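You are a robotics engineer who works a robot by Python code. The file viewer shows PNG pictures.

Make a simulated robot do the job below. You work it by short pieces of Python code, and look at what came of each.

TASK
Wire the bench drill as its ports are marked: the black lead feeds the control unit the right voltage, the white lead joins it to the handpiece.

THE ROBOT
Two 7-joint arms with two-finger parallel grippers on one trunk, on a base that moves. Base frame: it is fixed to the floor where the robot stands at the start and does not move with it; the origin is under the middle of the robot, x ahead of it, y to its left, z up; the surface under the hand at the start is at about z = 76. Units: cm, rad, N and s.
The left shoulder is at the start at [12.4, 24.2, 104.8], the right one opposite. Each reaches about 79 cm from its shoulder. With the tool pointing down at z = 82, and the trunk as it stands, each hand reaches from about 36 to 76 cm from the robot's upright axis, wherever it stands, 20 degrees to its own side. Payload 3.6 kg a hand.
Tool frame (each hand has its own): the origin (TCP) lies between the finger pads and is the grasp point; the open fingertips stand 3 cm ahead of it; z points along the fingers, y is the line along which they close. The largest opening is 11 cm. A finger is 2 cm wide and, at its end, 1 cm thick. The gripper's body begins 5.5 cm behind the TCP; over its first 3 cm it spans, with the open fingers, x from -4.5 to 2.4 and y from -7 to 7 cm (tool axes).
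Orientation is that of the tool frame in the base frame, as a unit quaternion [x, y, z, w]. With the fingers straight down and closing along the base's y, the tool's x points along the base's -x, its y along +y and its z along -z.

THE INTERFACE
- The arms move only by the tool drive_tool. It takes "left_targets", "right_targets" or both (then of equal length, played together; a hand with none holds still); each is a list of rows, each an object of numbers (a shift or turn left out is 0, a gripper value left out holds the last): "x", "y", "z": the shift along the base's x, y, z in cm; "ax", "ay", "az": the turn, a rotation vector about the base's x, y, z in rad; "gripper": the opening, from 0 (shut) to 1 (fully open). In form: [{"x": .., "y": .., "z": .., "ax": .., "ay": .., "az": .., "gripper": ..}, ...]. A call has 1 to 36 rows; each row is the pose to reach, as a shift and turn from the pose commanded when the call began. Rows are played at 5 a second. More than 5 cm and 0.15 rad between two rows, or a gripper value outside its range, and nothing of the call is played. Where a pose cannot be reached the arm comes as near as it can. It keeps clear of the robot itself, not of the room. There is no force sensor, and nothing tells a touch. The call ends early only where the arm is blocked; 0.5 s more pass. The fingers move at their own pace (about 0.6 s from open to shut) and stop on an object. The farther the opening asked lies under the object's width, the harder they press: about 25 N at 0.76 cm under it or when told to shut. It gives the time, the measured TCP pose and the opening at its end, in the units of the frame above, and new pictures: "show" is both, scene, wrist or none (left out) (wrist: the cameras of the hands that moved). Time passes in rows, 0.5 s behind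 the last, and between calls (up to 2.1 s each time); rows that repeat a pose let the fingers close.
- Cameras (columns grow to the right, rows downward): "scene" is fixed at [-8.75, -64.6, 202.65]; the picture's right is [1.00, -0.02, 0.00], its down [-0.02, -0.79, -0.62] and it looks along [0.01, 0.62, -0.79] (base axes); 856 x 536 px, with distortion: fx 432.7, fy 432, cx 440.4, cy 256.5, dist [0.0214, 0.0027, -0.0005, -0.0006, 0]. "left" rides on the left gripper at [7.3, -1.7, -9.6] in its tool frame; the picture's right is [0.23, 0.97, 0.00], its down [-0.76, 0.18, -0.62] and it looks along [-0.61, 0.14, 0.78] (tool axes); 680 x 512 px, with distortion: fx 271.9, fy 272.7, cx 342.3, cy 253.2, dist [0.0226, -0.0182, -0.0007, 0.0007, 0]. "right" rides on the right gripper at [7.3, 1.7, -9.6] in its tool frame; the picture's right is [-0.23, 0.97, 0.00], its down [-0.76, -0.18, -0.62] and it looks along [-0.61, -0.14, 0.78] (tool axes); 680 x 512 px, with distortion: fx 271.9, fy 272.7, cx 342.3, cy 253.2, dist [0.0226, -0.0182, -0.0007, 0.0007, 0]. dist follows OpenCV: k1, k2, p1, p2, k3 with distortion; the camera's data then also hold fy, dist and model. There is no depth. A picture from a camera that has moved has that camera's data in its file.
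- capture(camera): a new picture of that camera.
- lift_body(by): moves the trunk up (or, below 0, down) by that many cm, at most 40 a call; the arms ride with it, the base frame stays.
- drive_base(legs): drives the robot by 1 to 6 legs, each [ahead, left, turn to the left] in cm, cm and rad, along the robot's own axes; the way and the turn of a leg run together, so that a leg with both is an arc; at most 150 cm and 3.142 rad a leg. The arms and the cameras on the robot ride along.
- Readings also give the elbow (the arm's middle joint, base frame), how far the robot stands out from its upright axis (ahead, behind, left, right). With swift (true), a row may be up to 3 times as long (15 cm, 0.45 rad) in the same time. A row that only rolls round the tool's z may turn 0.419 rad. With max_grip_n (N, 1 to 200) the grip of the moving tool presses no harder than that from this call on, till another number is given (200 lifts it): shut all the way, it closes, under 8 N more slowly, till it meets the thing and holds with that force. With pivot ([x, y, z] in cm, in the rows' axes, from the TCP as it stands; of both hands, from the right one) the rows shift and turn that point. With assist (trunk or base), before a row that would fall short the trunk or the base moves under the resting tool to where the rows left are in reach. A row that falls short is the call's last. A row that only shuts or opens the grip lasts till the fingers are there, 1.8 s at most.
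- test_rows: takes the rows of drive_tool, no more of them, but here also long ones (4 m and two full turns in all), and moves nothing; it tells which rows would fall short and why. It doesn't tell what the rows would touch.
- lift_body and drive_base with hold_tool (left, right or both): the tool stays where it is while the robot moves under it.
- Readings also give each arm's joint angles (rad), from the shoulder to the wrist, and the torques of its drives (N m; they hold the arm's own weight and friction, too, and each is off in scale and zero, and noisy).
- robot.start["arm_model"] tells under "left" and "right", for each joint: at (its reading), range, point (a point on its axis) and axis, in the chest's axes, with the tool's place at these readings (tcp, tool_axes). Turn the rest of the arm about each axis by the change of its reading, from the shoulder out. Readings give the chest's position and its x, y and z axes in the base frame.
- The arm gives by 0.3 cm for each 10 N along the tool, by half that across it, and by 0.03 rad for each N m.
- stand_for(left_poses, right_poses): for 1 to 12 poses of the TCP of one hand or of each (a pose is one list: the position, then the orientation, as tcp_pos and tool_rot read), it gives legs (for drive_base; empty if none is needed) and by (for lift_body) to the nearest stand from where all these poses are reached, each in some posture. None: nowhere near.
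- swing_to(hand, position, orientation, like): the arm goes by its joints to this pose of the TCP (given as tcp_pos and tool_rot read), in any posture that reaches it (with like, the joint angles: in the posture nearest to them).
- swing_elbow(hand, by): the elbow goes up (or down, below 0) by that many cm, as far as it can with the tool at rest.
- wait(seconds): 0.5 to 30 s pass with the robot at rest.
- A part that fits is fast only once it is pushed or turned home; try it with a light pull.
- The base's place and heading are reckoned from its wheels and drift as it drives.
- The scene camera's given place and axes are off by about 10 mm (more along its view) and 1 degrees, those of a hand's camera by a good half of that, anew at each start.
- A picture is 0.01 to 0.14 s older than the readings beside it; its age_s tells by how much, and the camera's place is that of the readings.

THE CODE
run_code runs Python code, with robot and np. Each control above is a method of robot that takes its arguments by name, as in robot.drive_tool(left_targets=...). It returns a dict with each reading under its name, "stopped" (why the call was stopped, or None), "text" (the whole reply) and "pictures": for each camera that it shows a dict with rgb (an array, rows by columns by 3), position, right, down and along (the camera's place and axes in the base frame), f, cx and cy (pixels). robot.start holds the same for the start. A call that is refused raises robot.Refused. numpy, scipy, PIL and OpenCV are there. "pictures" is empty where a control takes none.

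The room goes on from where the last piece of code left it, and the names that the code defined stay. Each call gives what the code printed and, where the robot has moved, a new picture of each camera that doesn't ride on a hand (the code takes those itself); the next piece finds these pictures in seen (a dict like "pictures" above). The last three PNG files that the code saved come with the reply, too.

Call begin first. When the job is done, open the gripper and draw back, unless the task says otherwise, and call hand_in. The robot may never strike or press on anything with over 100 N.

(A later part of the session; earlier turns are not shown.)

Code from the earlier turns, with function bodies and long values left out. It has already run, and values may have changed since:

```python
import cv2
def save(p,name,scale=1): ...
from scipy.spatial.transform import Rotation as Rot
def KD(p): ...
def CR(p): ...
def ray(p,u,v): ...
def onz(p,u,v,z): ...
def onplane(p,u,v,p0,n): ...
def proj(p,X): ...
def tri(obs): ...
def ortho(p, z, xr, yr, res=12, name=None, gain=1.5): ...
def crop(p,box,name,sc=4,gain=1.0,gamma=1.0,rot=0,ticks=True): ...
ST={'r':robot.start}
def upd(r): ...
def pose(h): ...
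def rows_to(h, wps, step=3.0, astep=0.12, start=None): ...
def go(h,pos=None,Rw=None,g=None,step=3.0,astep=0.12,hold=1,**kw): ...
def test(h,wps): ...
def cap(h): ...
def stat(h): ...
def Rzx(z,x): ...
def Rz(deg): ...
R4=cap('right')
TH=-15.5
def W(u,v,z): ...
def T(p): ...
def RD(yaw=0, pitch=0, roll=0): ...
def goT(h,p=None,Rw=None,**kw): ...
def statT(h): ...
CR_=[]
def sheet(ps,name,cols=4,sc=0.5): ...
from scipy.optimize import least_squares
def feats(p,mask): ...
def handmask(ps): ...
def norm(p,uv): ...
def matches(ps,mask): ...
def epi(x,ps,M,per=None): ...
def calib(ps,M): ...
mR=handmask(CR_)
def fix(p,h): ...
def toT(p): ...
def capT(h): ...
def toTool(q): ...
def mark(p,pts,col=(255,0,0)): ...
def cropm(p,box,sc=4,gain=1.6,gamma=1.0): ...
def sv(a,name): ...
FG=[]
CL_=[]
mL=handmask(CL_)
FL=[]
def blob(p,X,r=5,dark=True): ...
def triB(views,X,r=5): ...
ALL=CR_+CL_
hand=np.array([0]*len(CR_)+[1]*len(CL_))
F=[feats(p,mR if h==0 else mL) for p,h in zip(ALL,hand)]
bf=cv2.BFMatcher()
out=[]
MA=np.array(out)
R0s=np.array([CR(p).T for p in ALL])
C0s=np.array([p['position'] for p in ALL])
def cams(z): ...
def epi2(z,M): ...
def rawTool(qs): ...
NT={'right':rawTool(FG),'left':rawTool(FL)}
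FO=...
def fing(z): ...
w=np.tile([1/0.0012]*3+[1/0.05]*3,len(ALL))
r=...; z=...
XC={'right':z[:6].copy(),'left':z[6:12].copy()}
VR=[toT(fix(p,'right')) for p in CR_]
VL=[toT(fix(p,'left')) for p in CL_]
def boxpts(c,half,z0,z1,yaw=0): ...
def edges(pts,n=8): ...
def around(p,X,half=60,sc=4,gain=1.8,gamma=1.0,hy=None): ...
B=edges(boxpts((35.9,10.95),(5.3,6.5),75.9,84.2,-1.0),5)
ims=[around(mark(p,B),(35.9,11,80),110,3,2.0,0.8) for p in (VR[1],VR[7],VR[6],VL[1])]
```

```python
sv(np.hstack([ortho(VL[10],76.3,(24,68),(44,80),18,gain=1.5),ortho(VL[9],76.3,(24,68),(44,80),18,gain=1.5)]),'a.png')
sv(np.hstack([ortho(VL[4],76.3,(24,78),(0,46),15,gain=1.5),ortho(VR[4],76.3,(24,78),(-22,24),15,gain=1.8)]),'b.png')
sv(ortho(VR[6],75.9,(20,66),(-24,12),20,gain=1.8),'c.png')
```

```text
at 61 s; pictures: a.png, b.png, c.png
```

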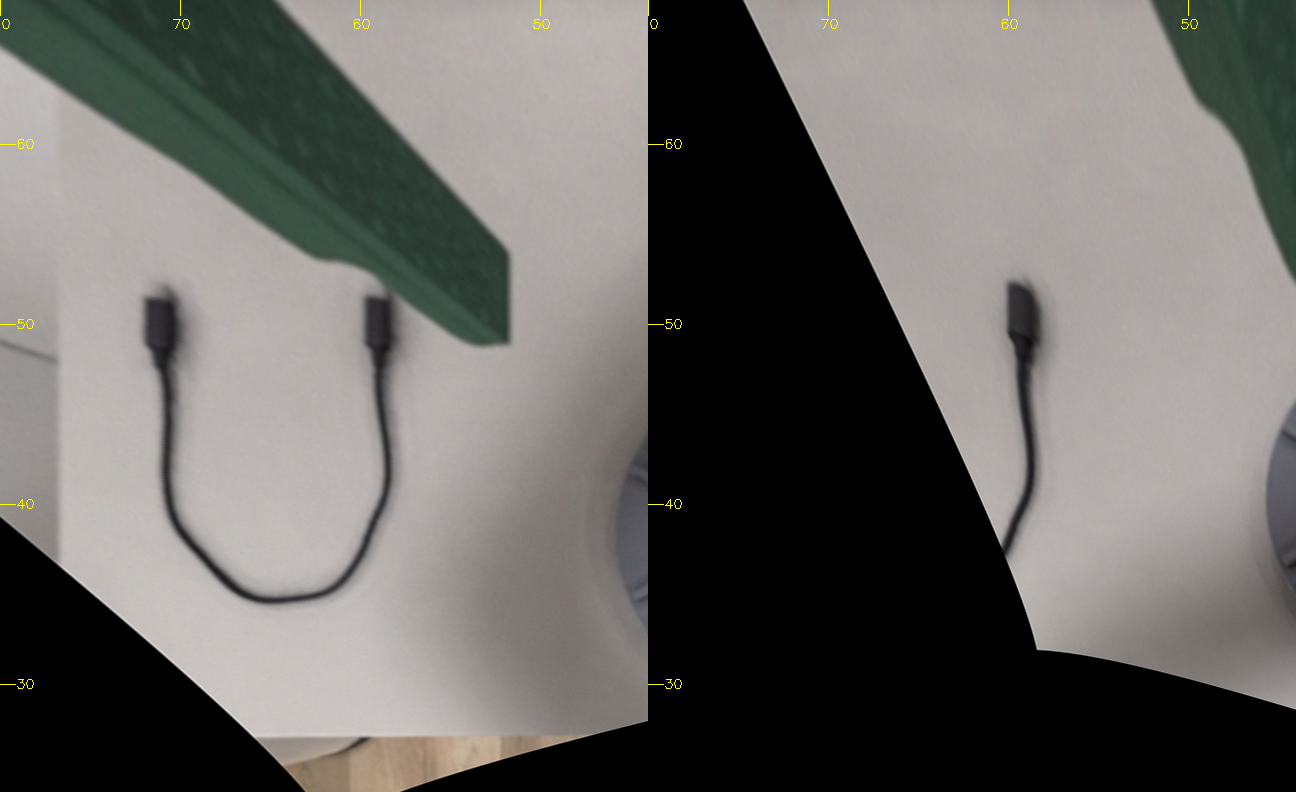

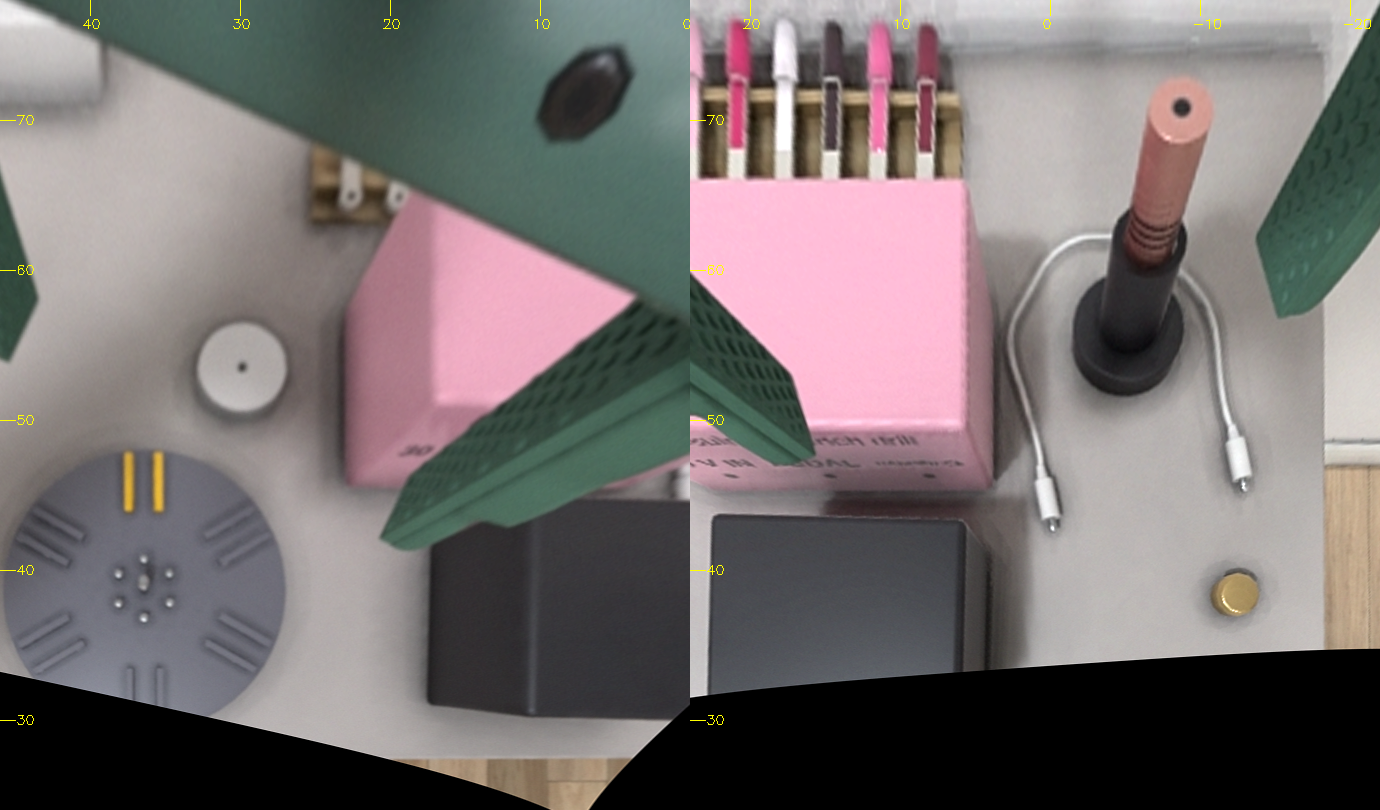

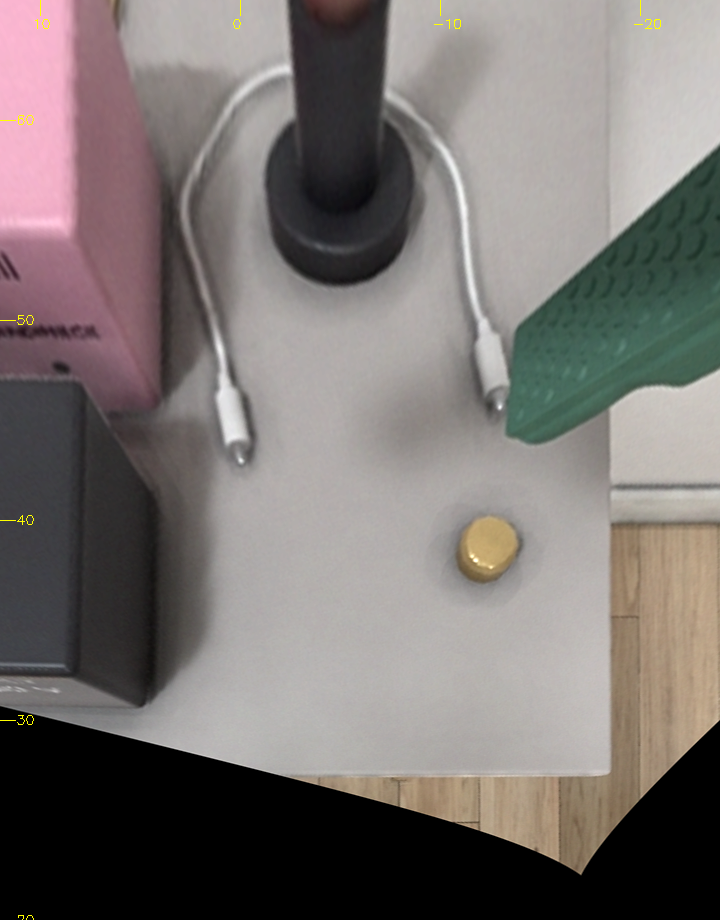

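```python
AM=robot.start['arm_model']
def FK(h,r=None,q=None):
    r=r or ST['r']; m=AM[h]; q=np.array(r[h+'_joint angles']) if q is None else np.array(q)
    P=np.array(m['point'],float);A=np.array(m['axis'],float);t=np.array(m['tcp'],float);ax=np.array(m['tool_axes'],float)
    for i in range(7):
        Rm=Rot.from_rotvec(A[i]*(q[i]-m['at'][i])); c=P[i].copy()
        if i<6: P[i+1:]=Rm.apply(P[i+1:]-c)+c; A[i+1:]=Rm.apply(A[i+1:])
        t=Rm.apply(t-c)+c; ax=Rm.apply(ax)
    C=np.array(r['chest axes']).T; c=np.array(r['chest position'])
    return T(P@C.T+c),T(A@C.T),T(C@t+c),T(ax@C.T)
def force(h,tq0,r=None):
    # force that the tool exerts, table frame, from the change of torques
    r=r or ST['r']; P,A,t,ax=FK(h,r); J=np.cross(A,(t+ax[2]*2.3-P)/100); d=np.array(r[h+'_joint torques'])-tq0
    w=np.array([1,1,1.3,1.3,4,4,4.])
    return np.linalg.lstsq(J*w[:,None],d*w,rcond=None)[0]
def tq(h): return np.array(ST['r'][h+'_joint torques'])
goT('left',(34,44,100),RD(0,0,0))
goT('right',(43.25,13.4,97),RD(0,0,0),g=0.7)
goT('right',(43.25,13.4,90),RD(0,0,0),step=2)
a=capT('right'); statT('right')
sv(cropm(mark(mark(a,[[45.25,19.44,79.3],[45.2,7.4,79.4]]),[[43.25+x,13.4+y,z] for x in (-1,1) for y in (-3.85,3.85) for z in (86,84,82,80)],(0,255,0)),(100,0,600,330),2.4,1.8),'a.png')
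```

```text
right pT [43.144 13.304 89.88 ] x [-1.     0.002 -0.002] y [0.002 1.    0.002] z [ 0.002  0.002 -1.   ] open 7.68 
  q [2.129, 0.003, -1.81, 1.176, -1.785, 1.749, -2.552] tq [17.99, 1.79, 5.67, -1.91, 0.08, 0.02, 0.02] elbT [ 28.454 -11.411 111.67 ]
at 66 s; pictures: scene, a.png
```

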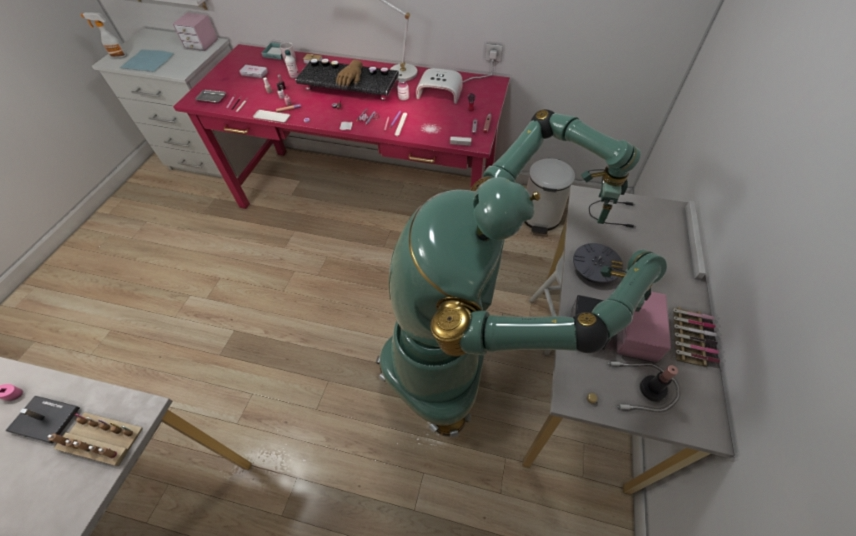

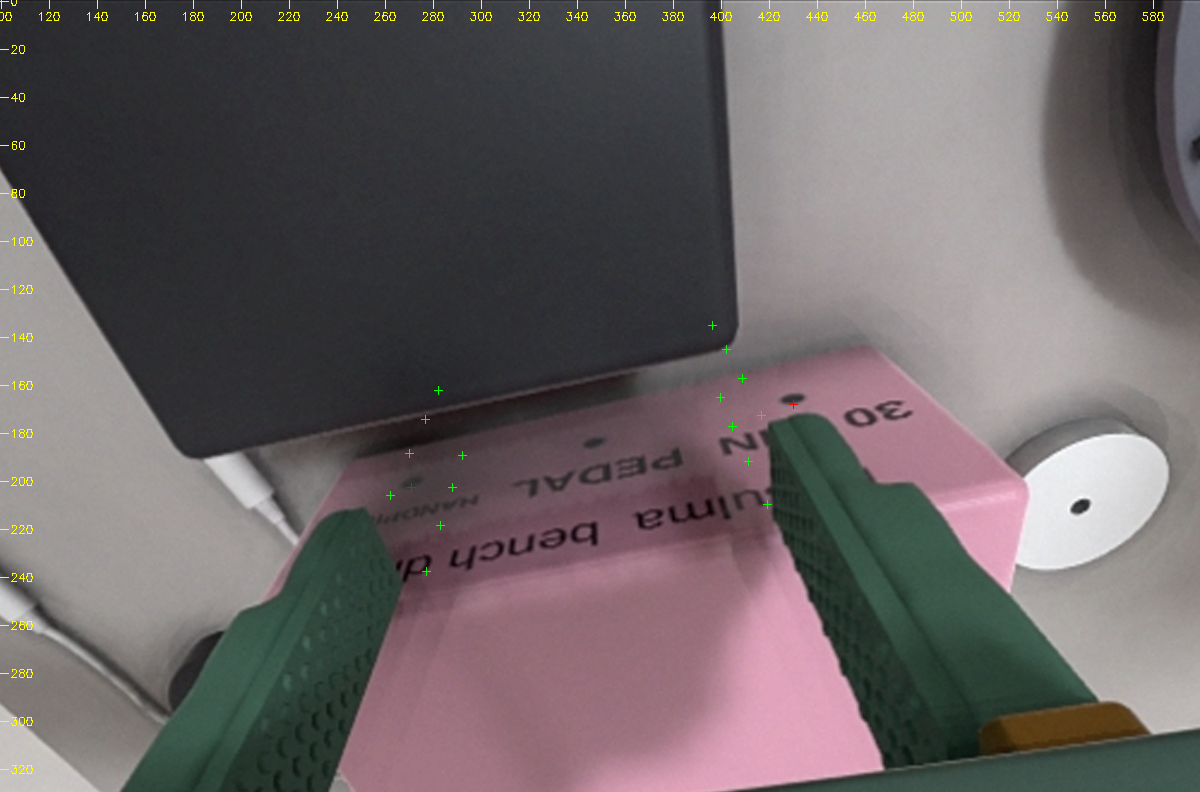

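```python
goT('right',(43.25,13.4,83.3),RD(0,0,0),step=1.2)
a0=capT('right')
goT('right',(43.7,13.4,83.3),RD(0,0,0),step=0.3); t0=tq('right'); statT('right')
for u in (44.3,44.7,45.1):
    goT('right',(u,13.4,83.3),RD(0,0,0),step=0.3); print(T(pose('right')[0]),force('right',t0))
a=capT('right'); l=capT('left')
P=[[45.25,19.44,79.3],[45.2,13.4,79.3],[45.2,7.4,79.4]]
sv(np.vstack([cropm(mark(x,P),(100,60,600,280),2.4,1.8) for x in (a0,a)]),'a.png')
```

```text
right pT [43.902 13.452 83.25 ] x [-1.    -0.002  0.004] y [-0.002  1.    -0.001] z [-0.004 -0.001 -1.   ] open 7.68 
  q [2.004, -0.019, -1.852, 1.136, -1.822, 1.644, -2.522] tq [17.75, 0.17, 5.42, -1.4, 0.05, 0.04, 0.01] elbT [ 28.864 -10.83  107.4  ]
[44.158 13.388 83.36 ] [ 0.024 -0.231  0.333]
[44.451 13.344 83.36 ] [ 7.571  1.036 -0.842]
[45.111 13.434 83.36 ] [ 7.467  0.437 -1.601]
at 71 s; pictures: scene, a.png
```

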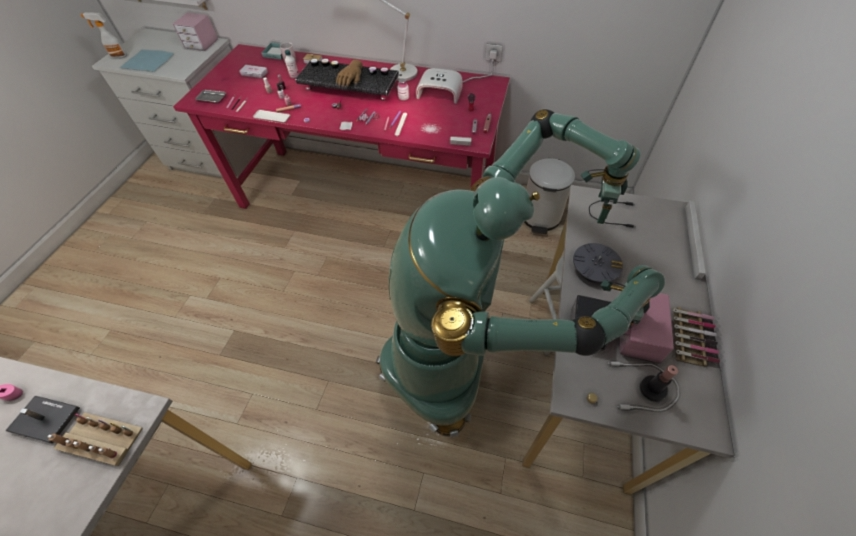

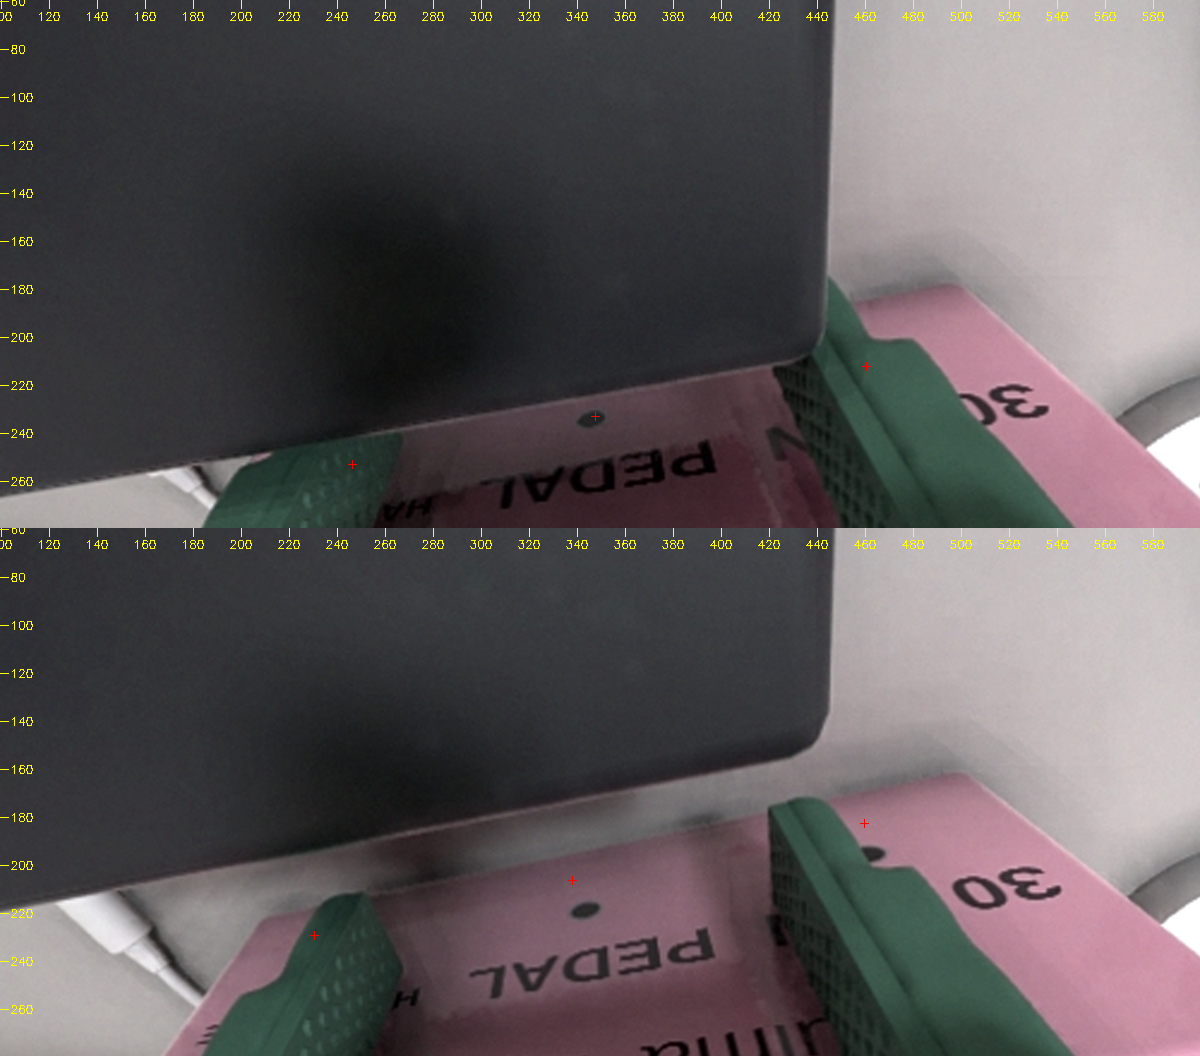

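```python
CMD={}
def sync(h):
    p,Rw=pose(h); CMD[h]=(p,Rw)
def path(h,wps,step=3.0,astep=0.12,hold=1,**kw):
    # wps in the table frame (positions) and base frame (Rot); from the tracked commanded pose
    if h not in CMD: sync(h)
    wps=[((None if w[0] is None else W(*w[0])),)+tuple(w[1:]) for w in wps]
    rows=rows_to(h,wps,step,astep,start=CMD[h]); rows+=[rows[-1]]*hold
    for i in range(0,len(rows),36):
        assert i==0,len(rows)
    r=upd(robot.drive_tool(**{h+'_targets':rows},**kw)); e=rows[-1]
    CMD[h]=(CMD[h][0]+[e['x'],e['y'],e['z']],Rot.from_rotvec([e['ax'],e['ay'],e['az']])*CMD[h][1])
    p,Rw=pose(h); dp=np.linalg.norm(p-CMD[h][0]); da=(Rw*CMD[h][1].inv()).magnitude()
    if r['stopped'] or dp>0.6 or da>0.04:
        print('OFF',h,round(dp,2),round(da,3),r['text'][:300]); sync(h); r['off']=True
    return r
def mv(h,p=None,Rw=None,g=None,**kw): return path(h,[(p,Rw,g)],**kw)
def cmdT(h): return T(CMD[h][0])
def rel(h,d,**kw): return mv(h,cmdT(h)+np.array(d,float),**kw)
CMD['right']=(W(45.15,13.4,83.33),RD(0,0,0)); sync('left')
mv('right',(47.2,13.4,83.3),step=0.3); print(T(pose('right')[0]),force('right',t0))
mv('right',(46.0,13.4,83.3),step=0.5)
a=capT('right')
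mv('right',(43.2,11.0,83.3),step=0.7); t0=tq('right')
for u in (42.6,42.2,41.8):
    mv('right',(u,11,83.3),step=0.3); print(T(pose('right')[0]),force('right',t0))
b=capT('right')
P=[[48.2,19.44,79.3],[48.2,13.4,79.3],[48.2,7.4,79.4]]
sv(np.vstack([cropm(mark(x,P),(100,60,600,330),2.4,1.8) for x in (a,b)]),'a.png')
```

```text
[46.986 13.632 83.37 ] [ 8.366 -1.445 -1.308]
[43.09  10.954 83.2  ] [-2.568  1.497 -1.008]
[42.771 11.094 83.26 ] [-7.329 -0.534 -1.51 ]
[42.236 10.966 83.27 ] [-7.588 -1.465 -0.767]
at 78 s; pictures: scene, a.png
```

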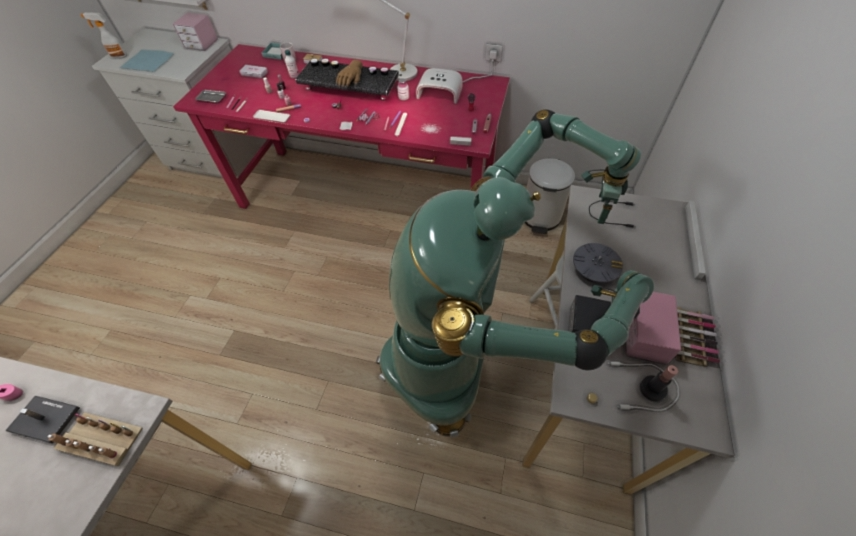

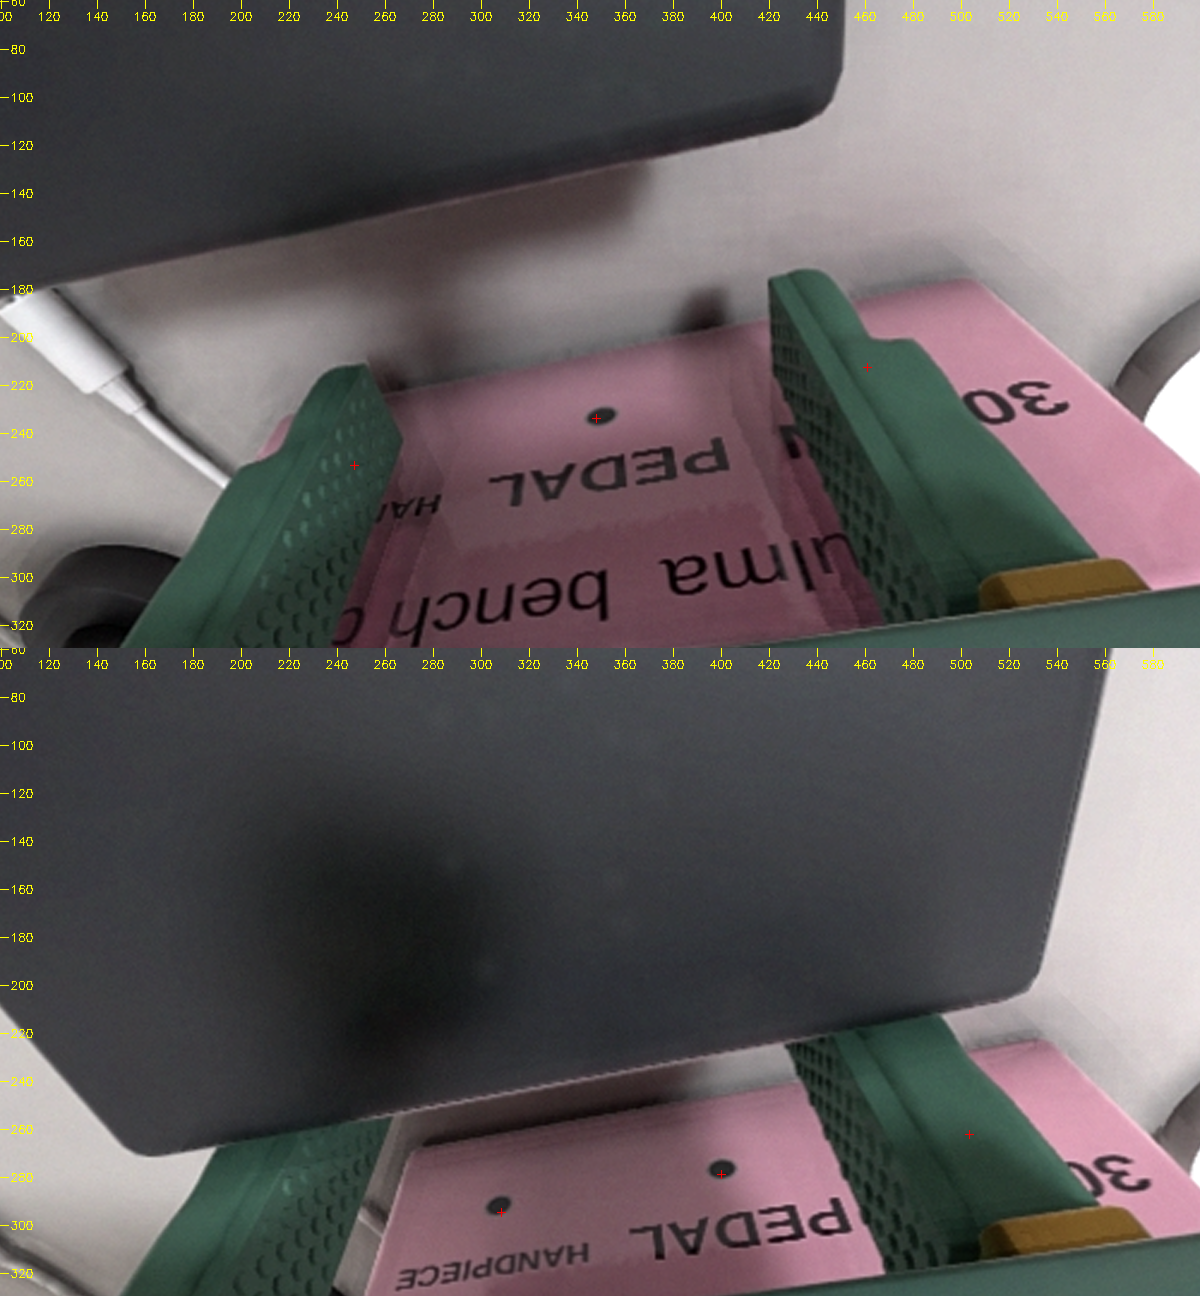

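```python
mv('right',(43.5,11,83.3),step=0.7); print(T(pose('right')[0]))
mv('right',(43.5,11,95),step=2); print(T(pose('right')[0]))
mv('right',(35,9,99),g=1); print(T(pose('right')[0])); a=capT('right')
mv('right',(35,-3,99),RD(0,0,15)); print(T(pose('right')[0])); b=capT('right')
sv(np.hstack([ortho(x,84.3,(26,50),(0,24),30,gain=2.2) for x in (a,b)]),'a.png')
```

```text
[43.816 11.03  83.14 ]
[43.667 10.968 95.   ]
[35.16   8.827 99.06 ]
[35.075 -2.954 99.05 ]
at 83 s; pictures: scene, a.png
```

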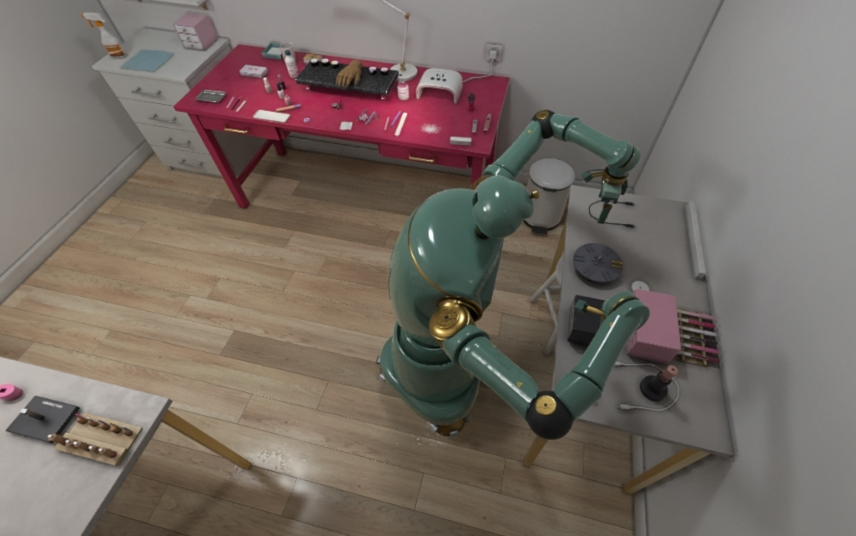

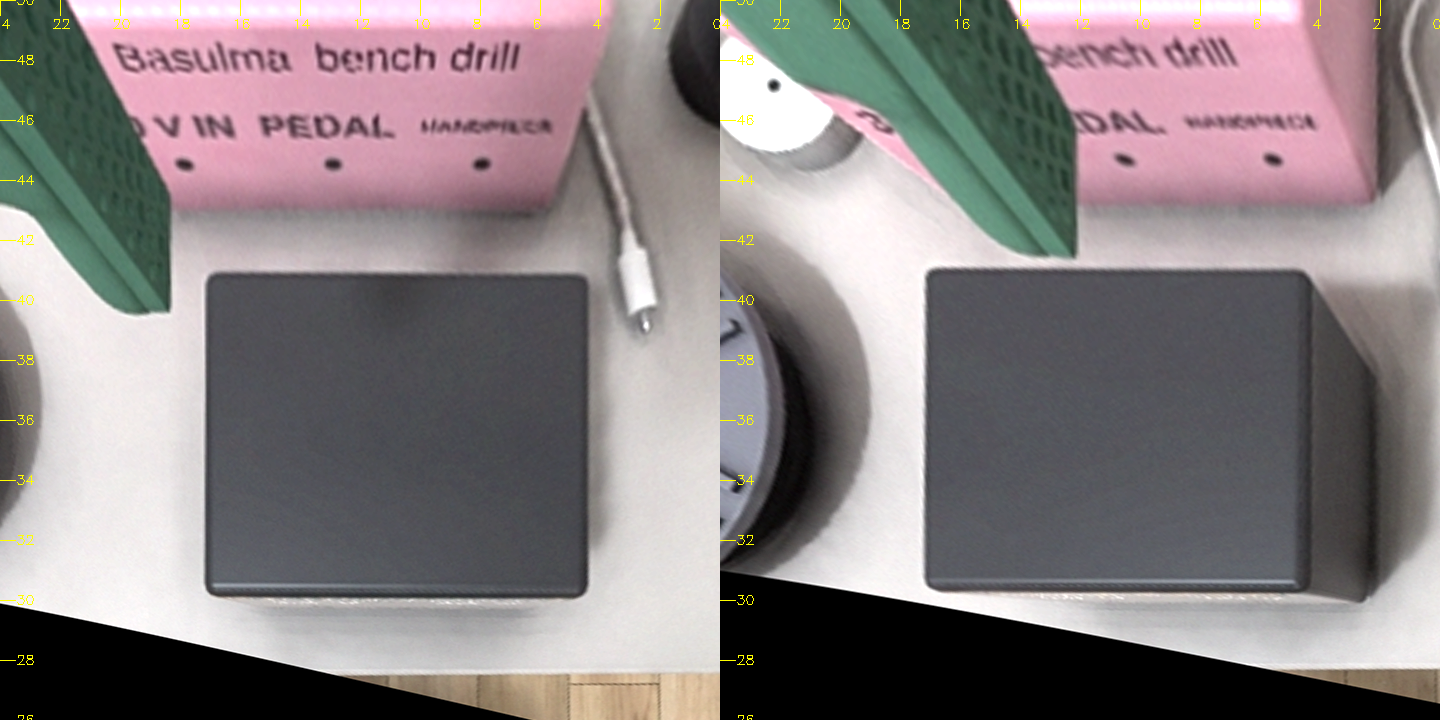

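```python
mv('right',(31.9,0.5,92),RD(0,0,0),g=0)
mv('right',(31.9,0.5,82),step=1.5)
mv('right',(31.9,1.5,82),step=0.4); t0=tq('right')
for v in (2.5,3.3,4.1,4.9):
    mv('right',(31.9,v,82),step=0.3); print(T(pose('right')[0]),force('right',t0))
a=capT('right')
sv(ortho(a,84.3,(26,50),(0,24),30,gain=2.2),'a.png')
```

```text
[32.182  2.501 81.97 ] [ 0.187  0.366 -1.705]
[32.055  2.995 81.88 ] [ 1.889  6.184 -2.245]
[32.013  3.71  81.92 ] [ 1.837  7.147 -1.773]
[32.093  4.656 82.07 ] [ 2.358  9.031 -3.823]
at 91 s; pictures: scene, a.png
```

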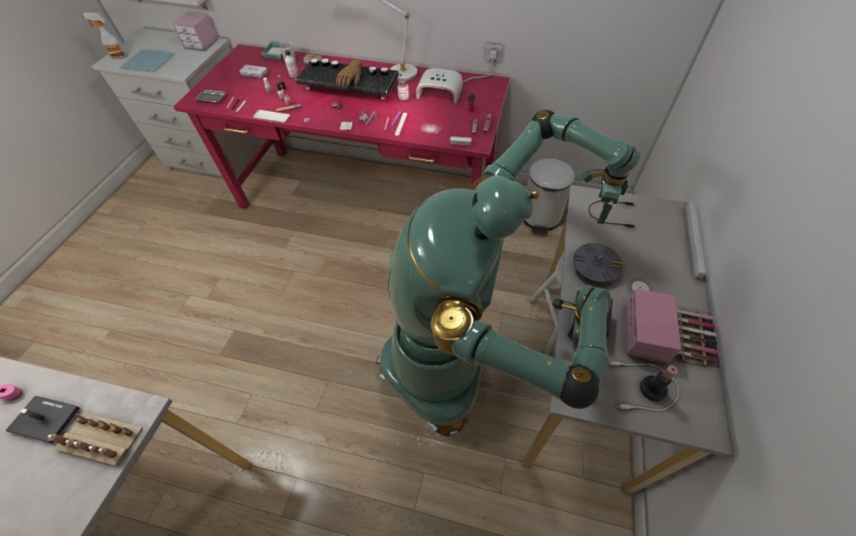

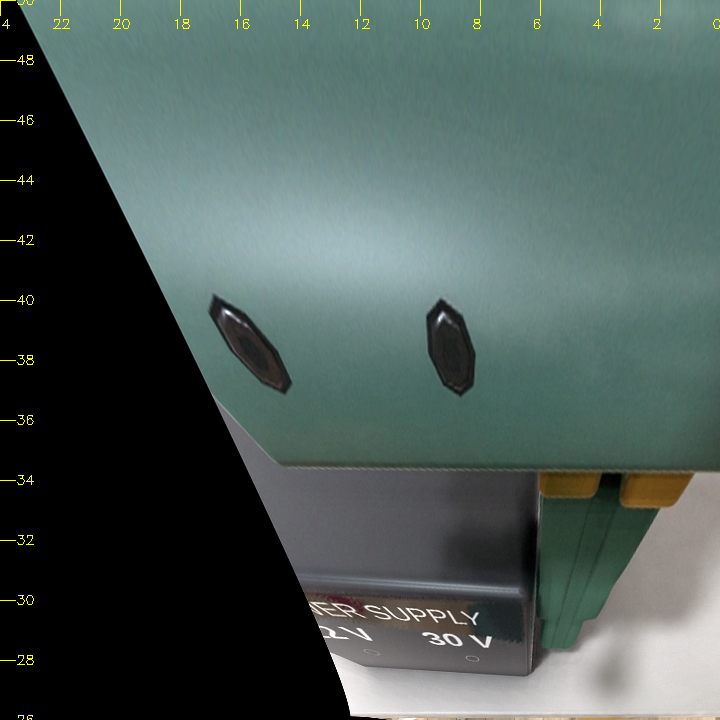

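```python
mv('right',(31.9,3.0,82),step=0.7)
mv('right',(31.9,3.0,94),step=2.5)
mv('right',(35,11,99),g=1); a=capT('right')
sv(ortho(a,84.3,(26,50),(0,24),30,gain=2.2),'a.png')
```

```text
at 95 s; pictures: scene, a.png
```

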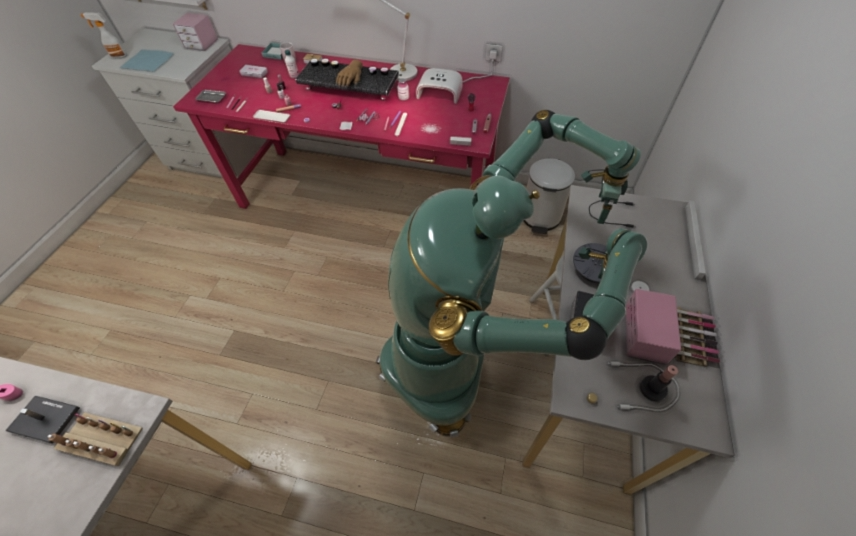

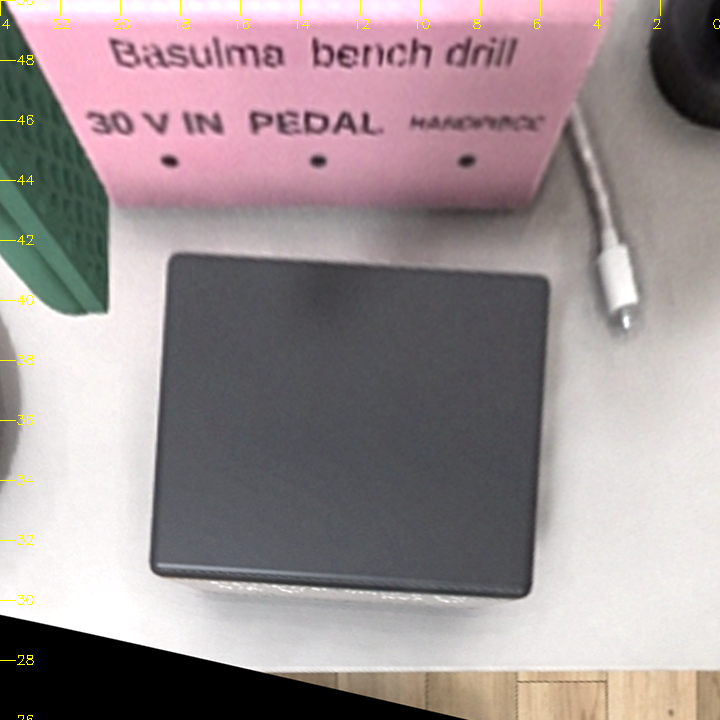

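```python
mv('right',(43.6,6.0,93),RD(-4,0,0),g=0)
mv('right',(43.6,6.0,82.3),step=1.5)
mv('right',(42.2,5.8,82.3),step=0.4); t0=tq('right')
mv('right',(39.6,4.3,82.3),RD(-18,0,0),step=0.25); print(T(pose('right')[0]),force('right',t0))
mv('right',(41.2,4.0,82.3),step=0.7)
mv('right',(41.2,4.0,94),step=2.5)
mv('right',(35,11,99),RD(0,0,0),g=1); a=capT('right')
sv(ortho(a,84.3,(26,50),(0,24),30,gain=2.2),'a.png')
```

```text
[40.087  4.195 82.16 ] [-6.138  2.343 -1.811]
at 107 s; pictures: scene, a.png
```

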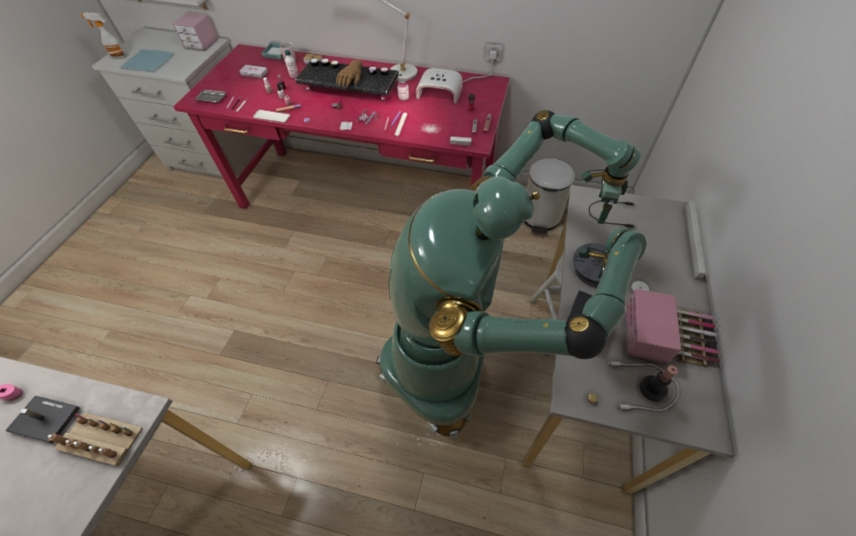

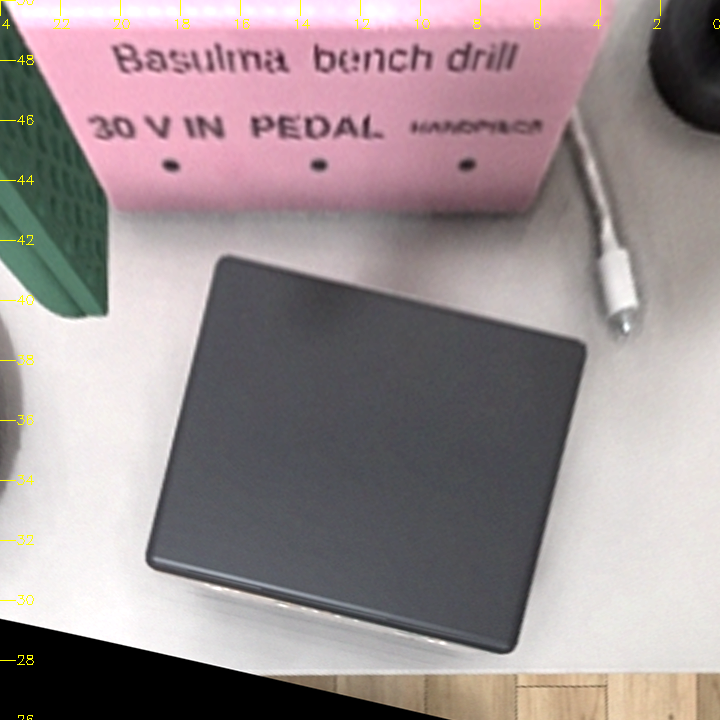

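```python
q=np.array(ST['r']['right_joint angles']); P,A,t,ax=FK('right'); print(q,t,P[3],ax)
import itertools
for s3,s5,s6,s7 in itertools.product((1,-1),repeat=4):
    ql=q*np.array([1,1,s3,1,s5,s6,s7]); P,A,t,ax=FK('left',q=ql)
    if ax[2][2]<-0.9: print(ql,t,P[3],ax.ravel())
statT('left')
```

```text
[ 2.323  0.162 -1.695  1.545 -1.728  1.876 -2.389] [34.963 11.014 99.174] [ 26.07  -16.431 117.789] [[-1.    -0.001 -0.003]
 [-0.001  1.    -0.007]
 [ 0.003 -0.007 -1.   ]]
[ 2.323  0.162 -1.695  1.545 -1.728  1.876 -2.389] [34.984  8.885 99.19 ] [ 25.872  36.261 117.812] [-1.    -0.007 -0.003 -0.007  1.     0.007  0.003  0.007 -1.   ]
[ 2.323  0.162 -1.695  1.545 -1.728  1.876  2.389] [34.983  8.888 99.19 ] [ 25.872  36.261 117.812] [-0.072  0.997  0.007  0.997  0.072  0.004  0.003  0.007 -1.   ]
[ 2.323  0.162  1.695  1.545 -1.728 -1.876 -2.389] [20.187 67.658 95.809] [ 25.015  41.961 117.4  ] [-0.21   0.973 -0.1    0.936  0.17  -0.309 -0.283 -0.159 -0.946]
[ 2.323  0.162  1.695  1.545 -1.728 -1.876  2.389] [20.188 67.66  95.808] [ 25.015  41.961 117.4  ] [ 0.92   0.234 -0.315  0.271 -0.959  0.08  -0.283 -0.159 -0.946]
left pT [34.057 43.825 99.97 ] x [-1.     0.004 -0.002] y [0.004 1.    0.002] z [ 0.002  0.002 -1.   ] open 10.95 
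  q [-0.56, 2.042, 1.155, 1.868, 2.648, -2.101, 1.436] tq [11.87, 4.68, 6.54, -2.01, 0.13, -0.12, 0.01] elbT [ 10.749  60.514 114.37 ]
at 107 s; pictures: none, as the robot has not moved
```

```python
mv('right',(30,-8,104),RD(0,0,0))
mv('left',(32,38,106),RD(0,0,0))
def drive(du=0,dv=0,turn=0):
    r=upd(robot.drive_base(legs=[[float(du),float(dv),float(turn)]])); sync('left');sync('right')
    b=r['robot x, y, heading']; print('base',T([b[0],b[1],0])[:2],np.degrees(b[2])-TH); return r
drive(-20,0)
p,Rw=pose('left')
try:
    r=upd(robot.swing_to(hand='left',position=[float(x) for x in p],orientation=[float(x) for x in Rw.as_quat()],like=[2.5,0.65,-1.7,1.9,-1.65,2.0,-2.5])); print(r['text'])
except robot.Refused as e: print('refused',e)
sync('left');sync('right'); statT('left')
```

```text
base [-34.425   9.703] -0.14174780707147505
time_s: 119.7
left_tcp_pos: [21.83, 32.83, 105.81]
left_tool_rot: [0.136, 0.991, -0.001, 0.002]
left_opening: 10.95
left_joint angles: [2.751, 0.946, -2.009, 1.88, -1.747, 2.115, -3.005]
left_joint torques: [10.92, -5.47, 6.03, -2.94, 0.1, -0.15, 0.04]
left_elbow: [7.44, 57.56, 119.17]
right_tcp_pos: [7.5, -10.87, 103.91]
right_tool_rot: [0.138, 0.99, -0.004, 0.001]
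right_opening: 10.97
right_joint angles: [2.532, 0.763, -1.737, 1.983, -1.709, 2.042, -2.618]
right_joint torques: [11.97, -2.16, 5.47, -2.82, 0.03, 0.03, 0.0]
right_elbow: [-11.42, -32.26, 119.33]
trunk travel left (down, up): [-16.3, 60.0]
robot x, y, heading: [-30.56, 18.54, -0.273]
stands out: [52.4, 30.8, 55.4, 50.3]
chest position: [-20.54, 15.71, 104.96]
chest axes: [[0.9196, -0.256, -0.2979], [0.2682, 0.9634, 0.0], [0.2869, -0.0799, 0.9546]]
left pT [ 12.263  37.47  105.81 ] x [-1.     0.002 -0.004] y [ 0.002  1.    -0.001] z [ 0.004 -0.001 -1.   ] open 10.95 
  q [2.751, 0.946, -2.009, 1.88, -1.747, 2.115, -3.005] tq [10.92, -5.47, 6.03, -2.94, 0.1, -0.15, 0.04] elbT [ -8.213  57.455 119.17 ]
at 120 s; pictures: scene
```

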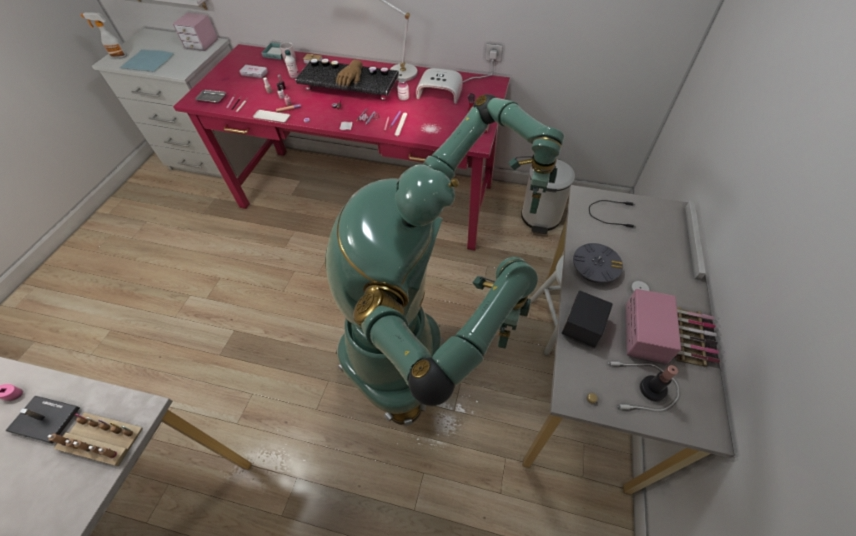

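```python
def flip(h,q):
    q=np.array(q,float); ax0=FK(h,q=q)[3]; best=None
    for s5 in (-2.5,0,2.5):
        for s7 in (-2,0,2):
            r=least_squares(lambda w:(FK(h,q=np.r_[q[:4],w])[3]-ax0).ravel(),[s5,-q[5],s7])
            w=(r.x+np.pi)%(2*np.pi)-np.pi
            if r.cost<1e-6 and w[1]*q[5]<0: return w
for q in ([2.004,-0.019,-1.852,1.136,-1.822,1.644,-2.522],[2.323,0.162,-1.695,1.545,-1.728,1.876,-2.389],[2.751,0.946,-2.009,1.88,-1.747,2.115,-3.005],[2.269,0.178,-1.669,1.878,-1.724,1.724,-2.016]):
    print(q[4:],flip('left',q))
```

```text
[-1.822, 1.644, -2.522] [ 2.307 -1.644  1.607]
[-1.728, 1.876, -2.389] [ 2.61  -1.876  1.95 ]
[-1.747, 2.115, -3.005] [ 2.846 -2.115  1.588]
[-1.724, 1.724, -2.016] [ 2.473 -1.724  2.182]
at 120 s; pictures: none, as the robot has not moved
```

```python
q4=toT(fix(R4,'right'))
for n,(x,y) in {'stool a':(428,578),'stool b':(607,518),'leg L':(392,532),'leg R':(900,555),'bin pedal':(140,565),'bin':(60,630)}.items():
    print(n,onz(q4,679-x/2,399-y/2,0))
print(ST['r']['stands out'])
mv('left',(14,24,104),RD(0,0,0)); statT('left')
```

```text
stool a [22.294 66.095  0.   ]
stool b [33.195 36.78   0.   ]
leg L [29.332 74.901  0.   ]
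leg R [ 29.278 -15.176   0.   ]
bin pedal [ 21.999 116.782  -0.   ]
bin [ 11.385 124.471  -0.   ]
[52.4, 30.8, 55.4, 50.3]
left pT [ 13.948  24.094 104.23 ] x [-1.     0.     0.011] y [0.    1.    0.005] z [-0.011  0.005 -1.   ] open 10.95 
  q [2.548, 0.597, -1.824, 1.794, -1.639, 1.957, -2.646] tq [13.39, -1.69, 5.73, -3.47, 0.18, -0.02, -0.03] elbT [ -0.175  48.902 121.01 ]
at 121 s; pictures: scene
```

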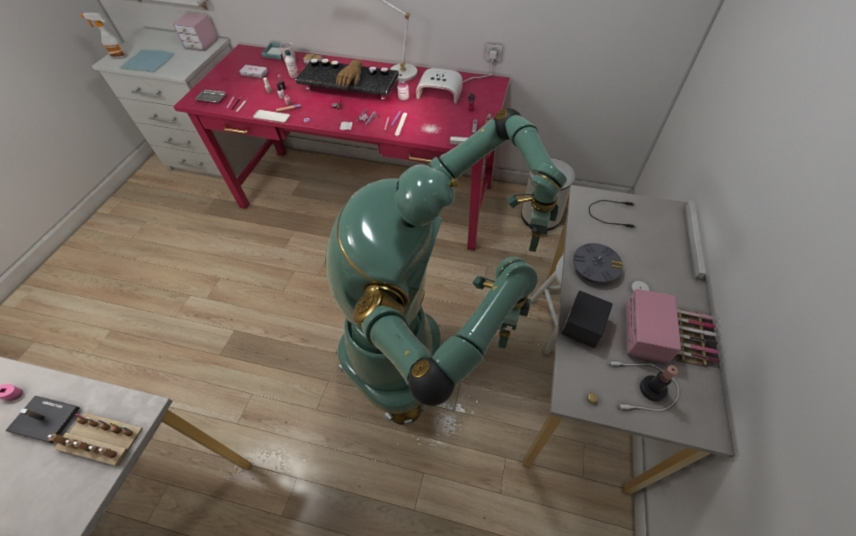

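```python
s=toT(seen['scene'])
print('pink leg',onz(s,471,248,0),'pink corner',onz(s,491,153,76),'wall',onz(s,600,186,0),'base',onz(s,339,360,10),onz(s,440,335,10),onz(s,405,421,0))
mv('right',(10,-2,104),RD(0,0,0))
drive(0,55)
drive(20,0)
statT('left');statT('right')
```

```text
pink leg [-13.82  100.689   0.   ] pink corner [-7.853 96.07  76.   ] wall [ 60.228 175.654   0.   ] base [-59.62    9.582  10.   ] [-16.299  34.118  10.   ] [-22.37   -7.098   0.   ]
base [-35.058  64.559] -0.7147056022022973
base [-14.855  64.454] -0.42822670463688794
left pT [ 34.237  78.349 104.12 ] x [-1.    0.01  0.01] y [0.01  1.    0.003] z [-0.01   0.003 -1.   ] open 10.95 
  q [2.548, 0.597, -1.824, 1.794, -1.637, 1.958, -2.648] tq [13.8, -1.25, 6.0, -3.42, 0.11, 0.0, -0.03] elbT [ 19.831 103.203 120.96 ]
right pT [ 29.945  52.44  103.92 ] x [-1.     0.008  0.   ] y [0.008 1.    0.002] z [-0.     0.002 -1.   ] open 10.97 
  q [2.477, 0.576, -1.663, 1.918, -1.67, 1.991, -2.468] tq [12.9, -0.95, 5.57, -2.93, 0.06, 0.04, -0.01] elbT [ 20.613  25.434 119.83 ]
at 129 s; pictures: scene
```

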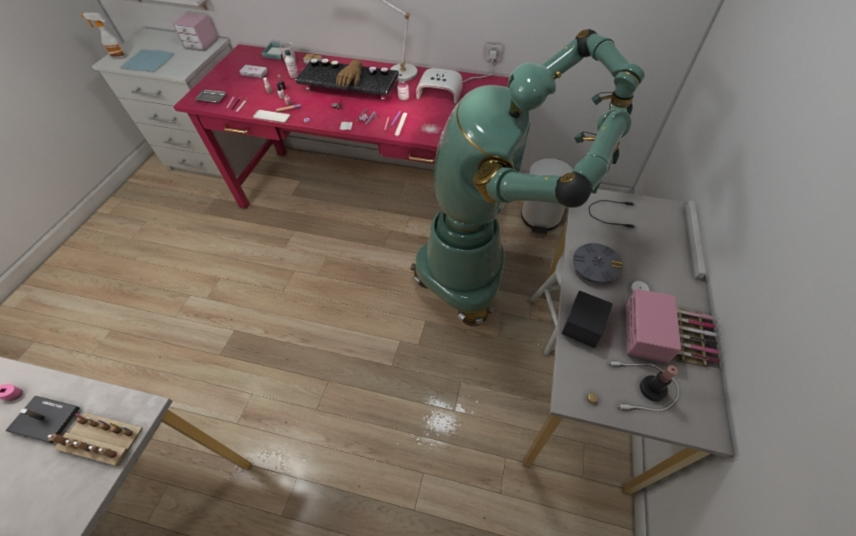

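```python
for h,v in (('left',71),('right',59)):
    for pt in (0,10):
        print(h,pt,test(h,[(W(50,v,90),RD(0,pt,0)),(W(50,v,79),RD(0,pt,0))]))
mv('right',(34,46,102))
mv('left',(46,70,92),RD(0,8,0),step=2.5); statT('left'); a=capT('left')
sv(cropm(a,(140,20,540,320),3,1.5),'a.png')
```

```text
left 0 every row is in reach
left 10 every row is in reach
right 0 every row is in reach
right 10 every row is in reach
left pT [45.897 70.095 91.91 ] x [-0.99   0.001 -0.141] y [ 0.001  1.    -0.001] z [ 0.141 -0.001 -0.99 ] open 10.95 
  q [2.218, 0.279, -1.878, 1.428, -1.822, 1.623, -2.524] tq [17.72, 0.39, 6.68, -2.13, -0.12, -0.27, 0.04] elbT [ 27.227  94.347 114.09 ]
at 133 s; pictures: scene, a.png
```

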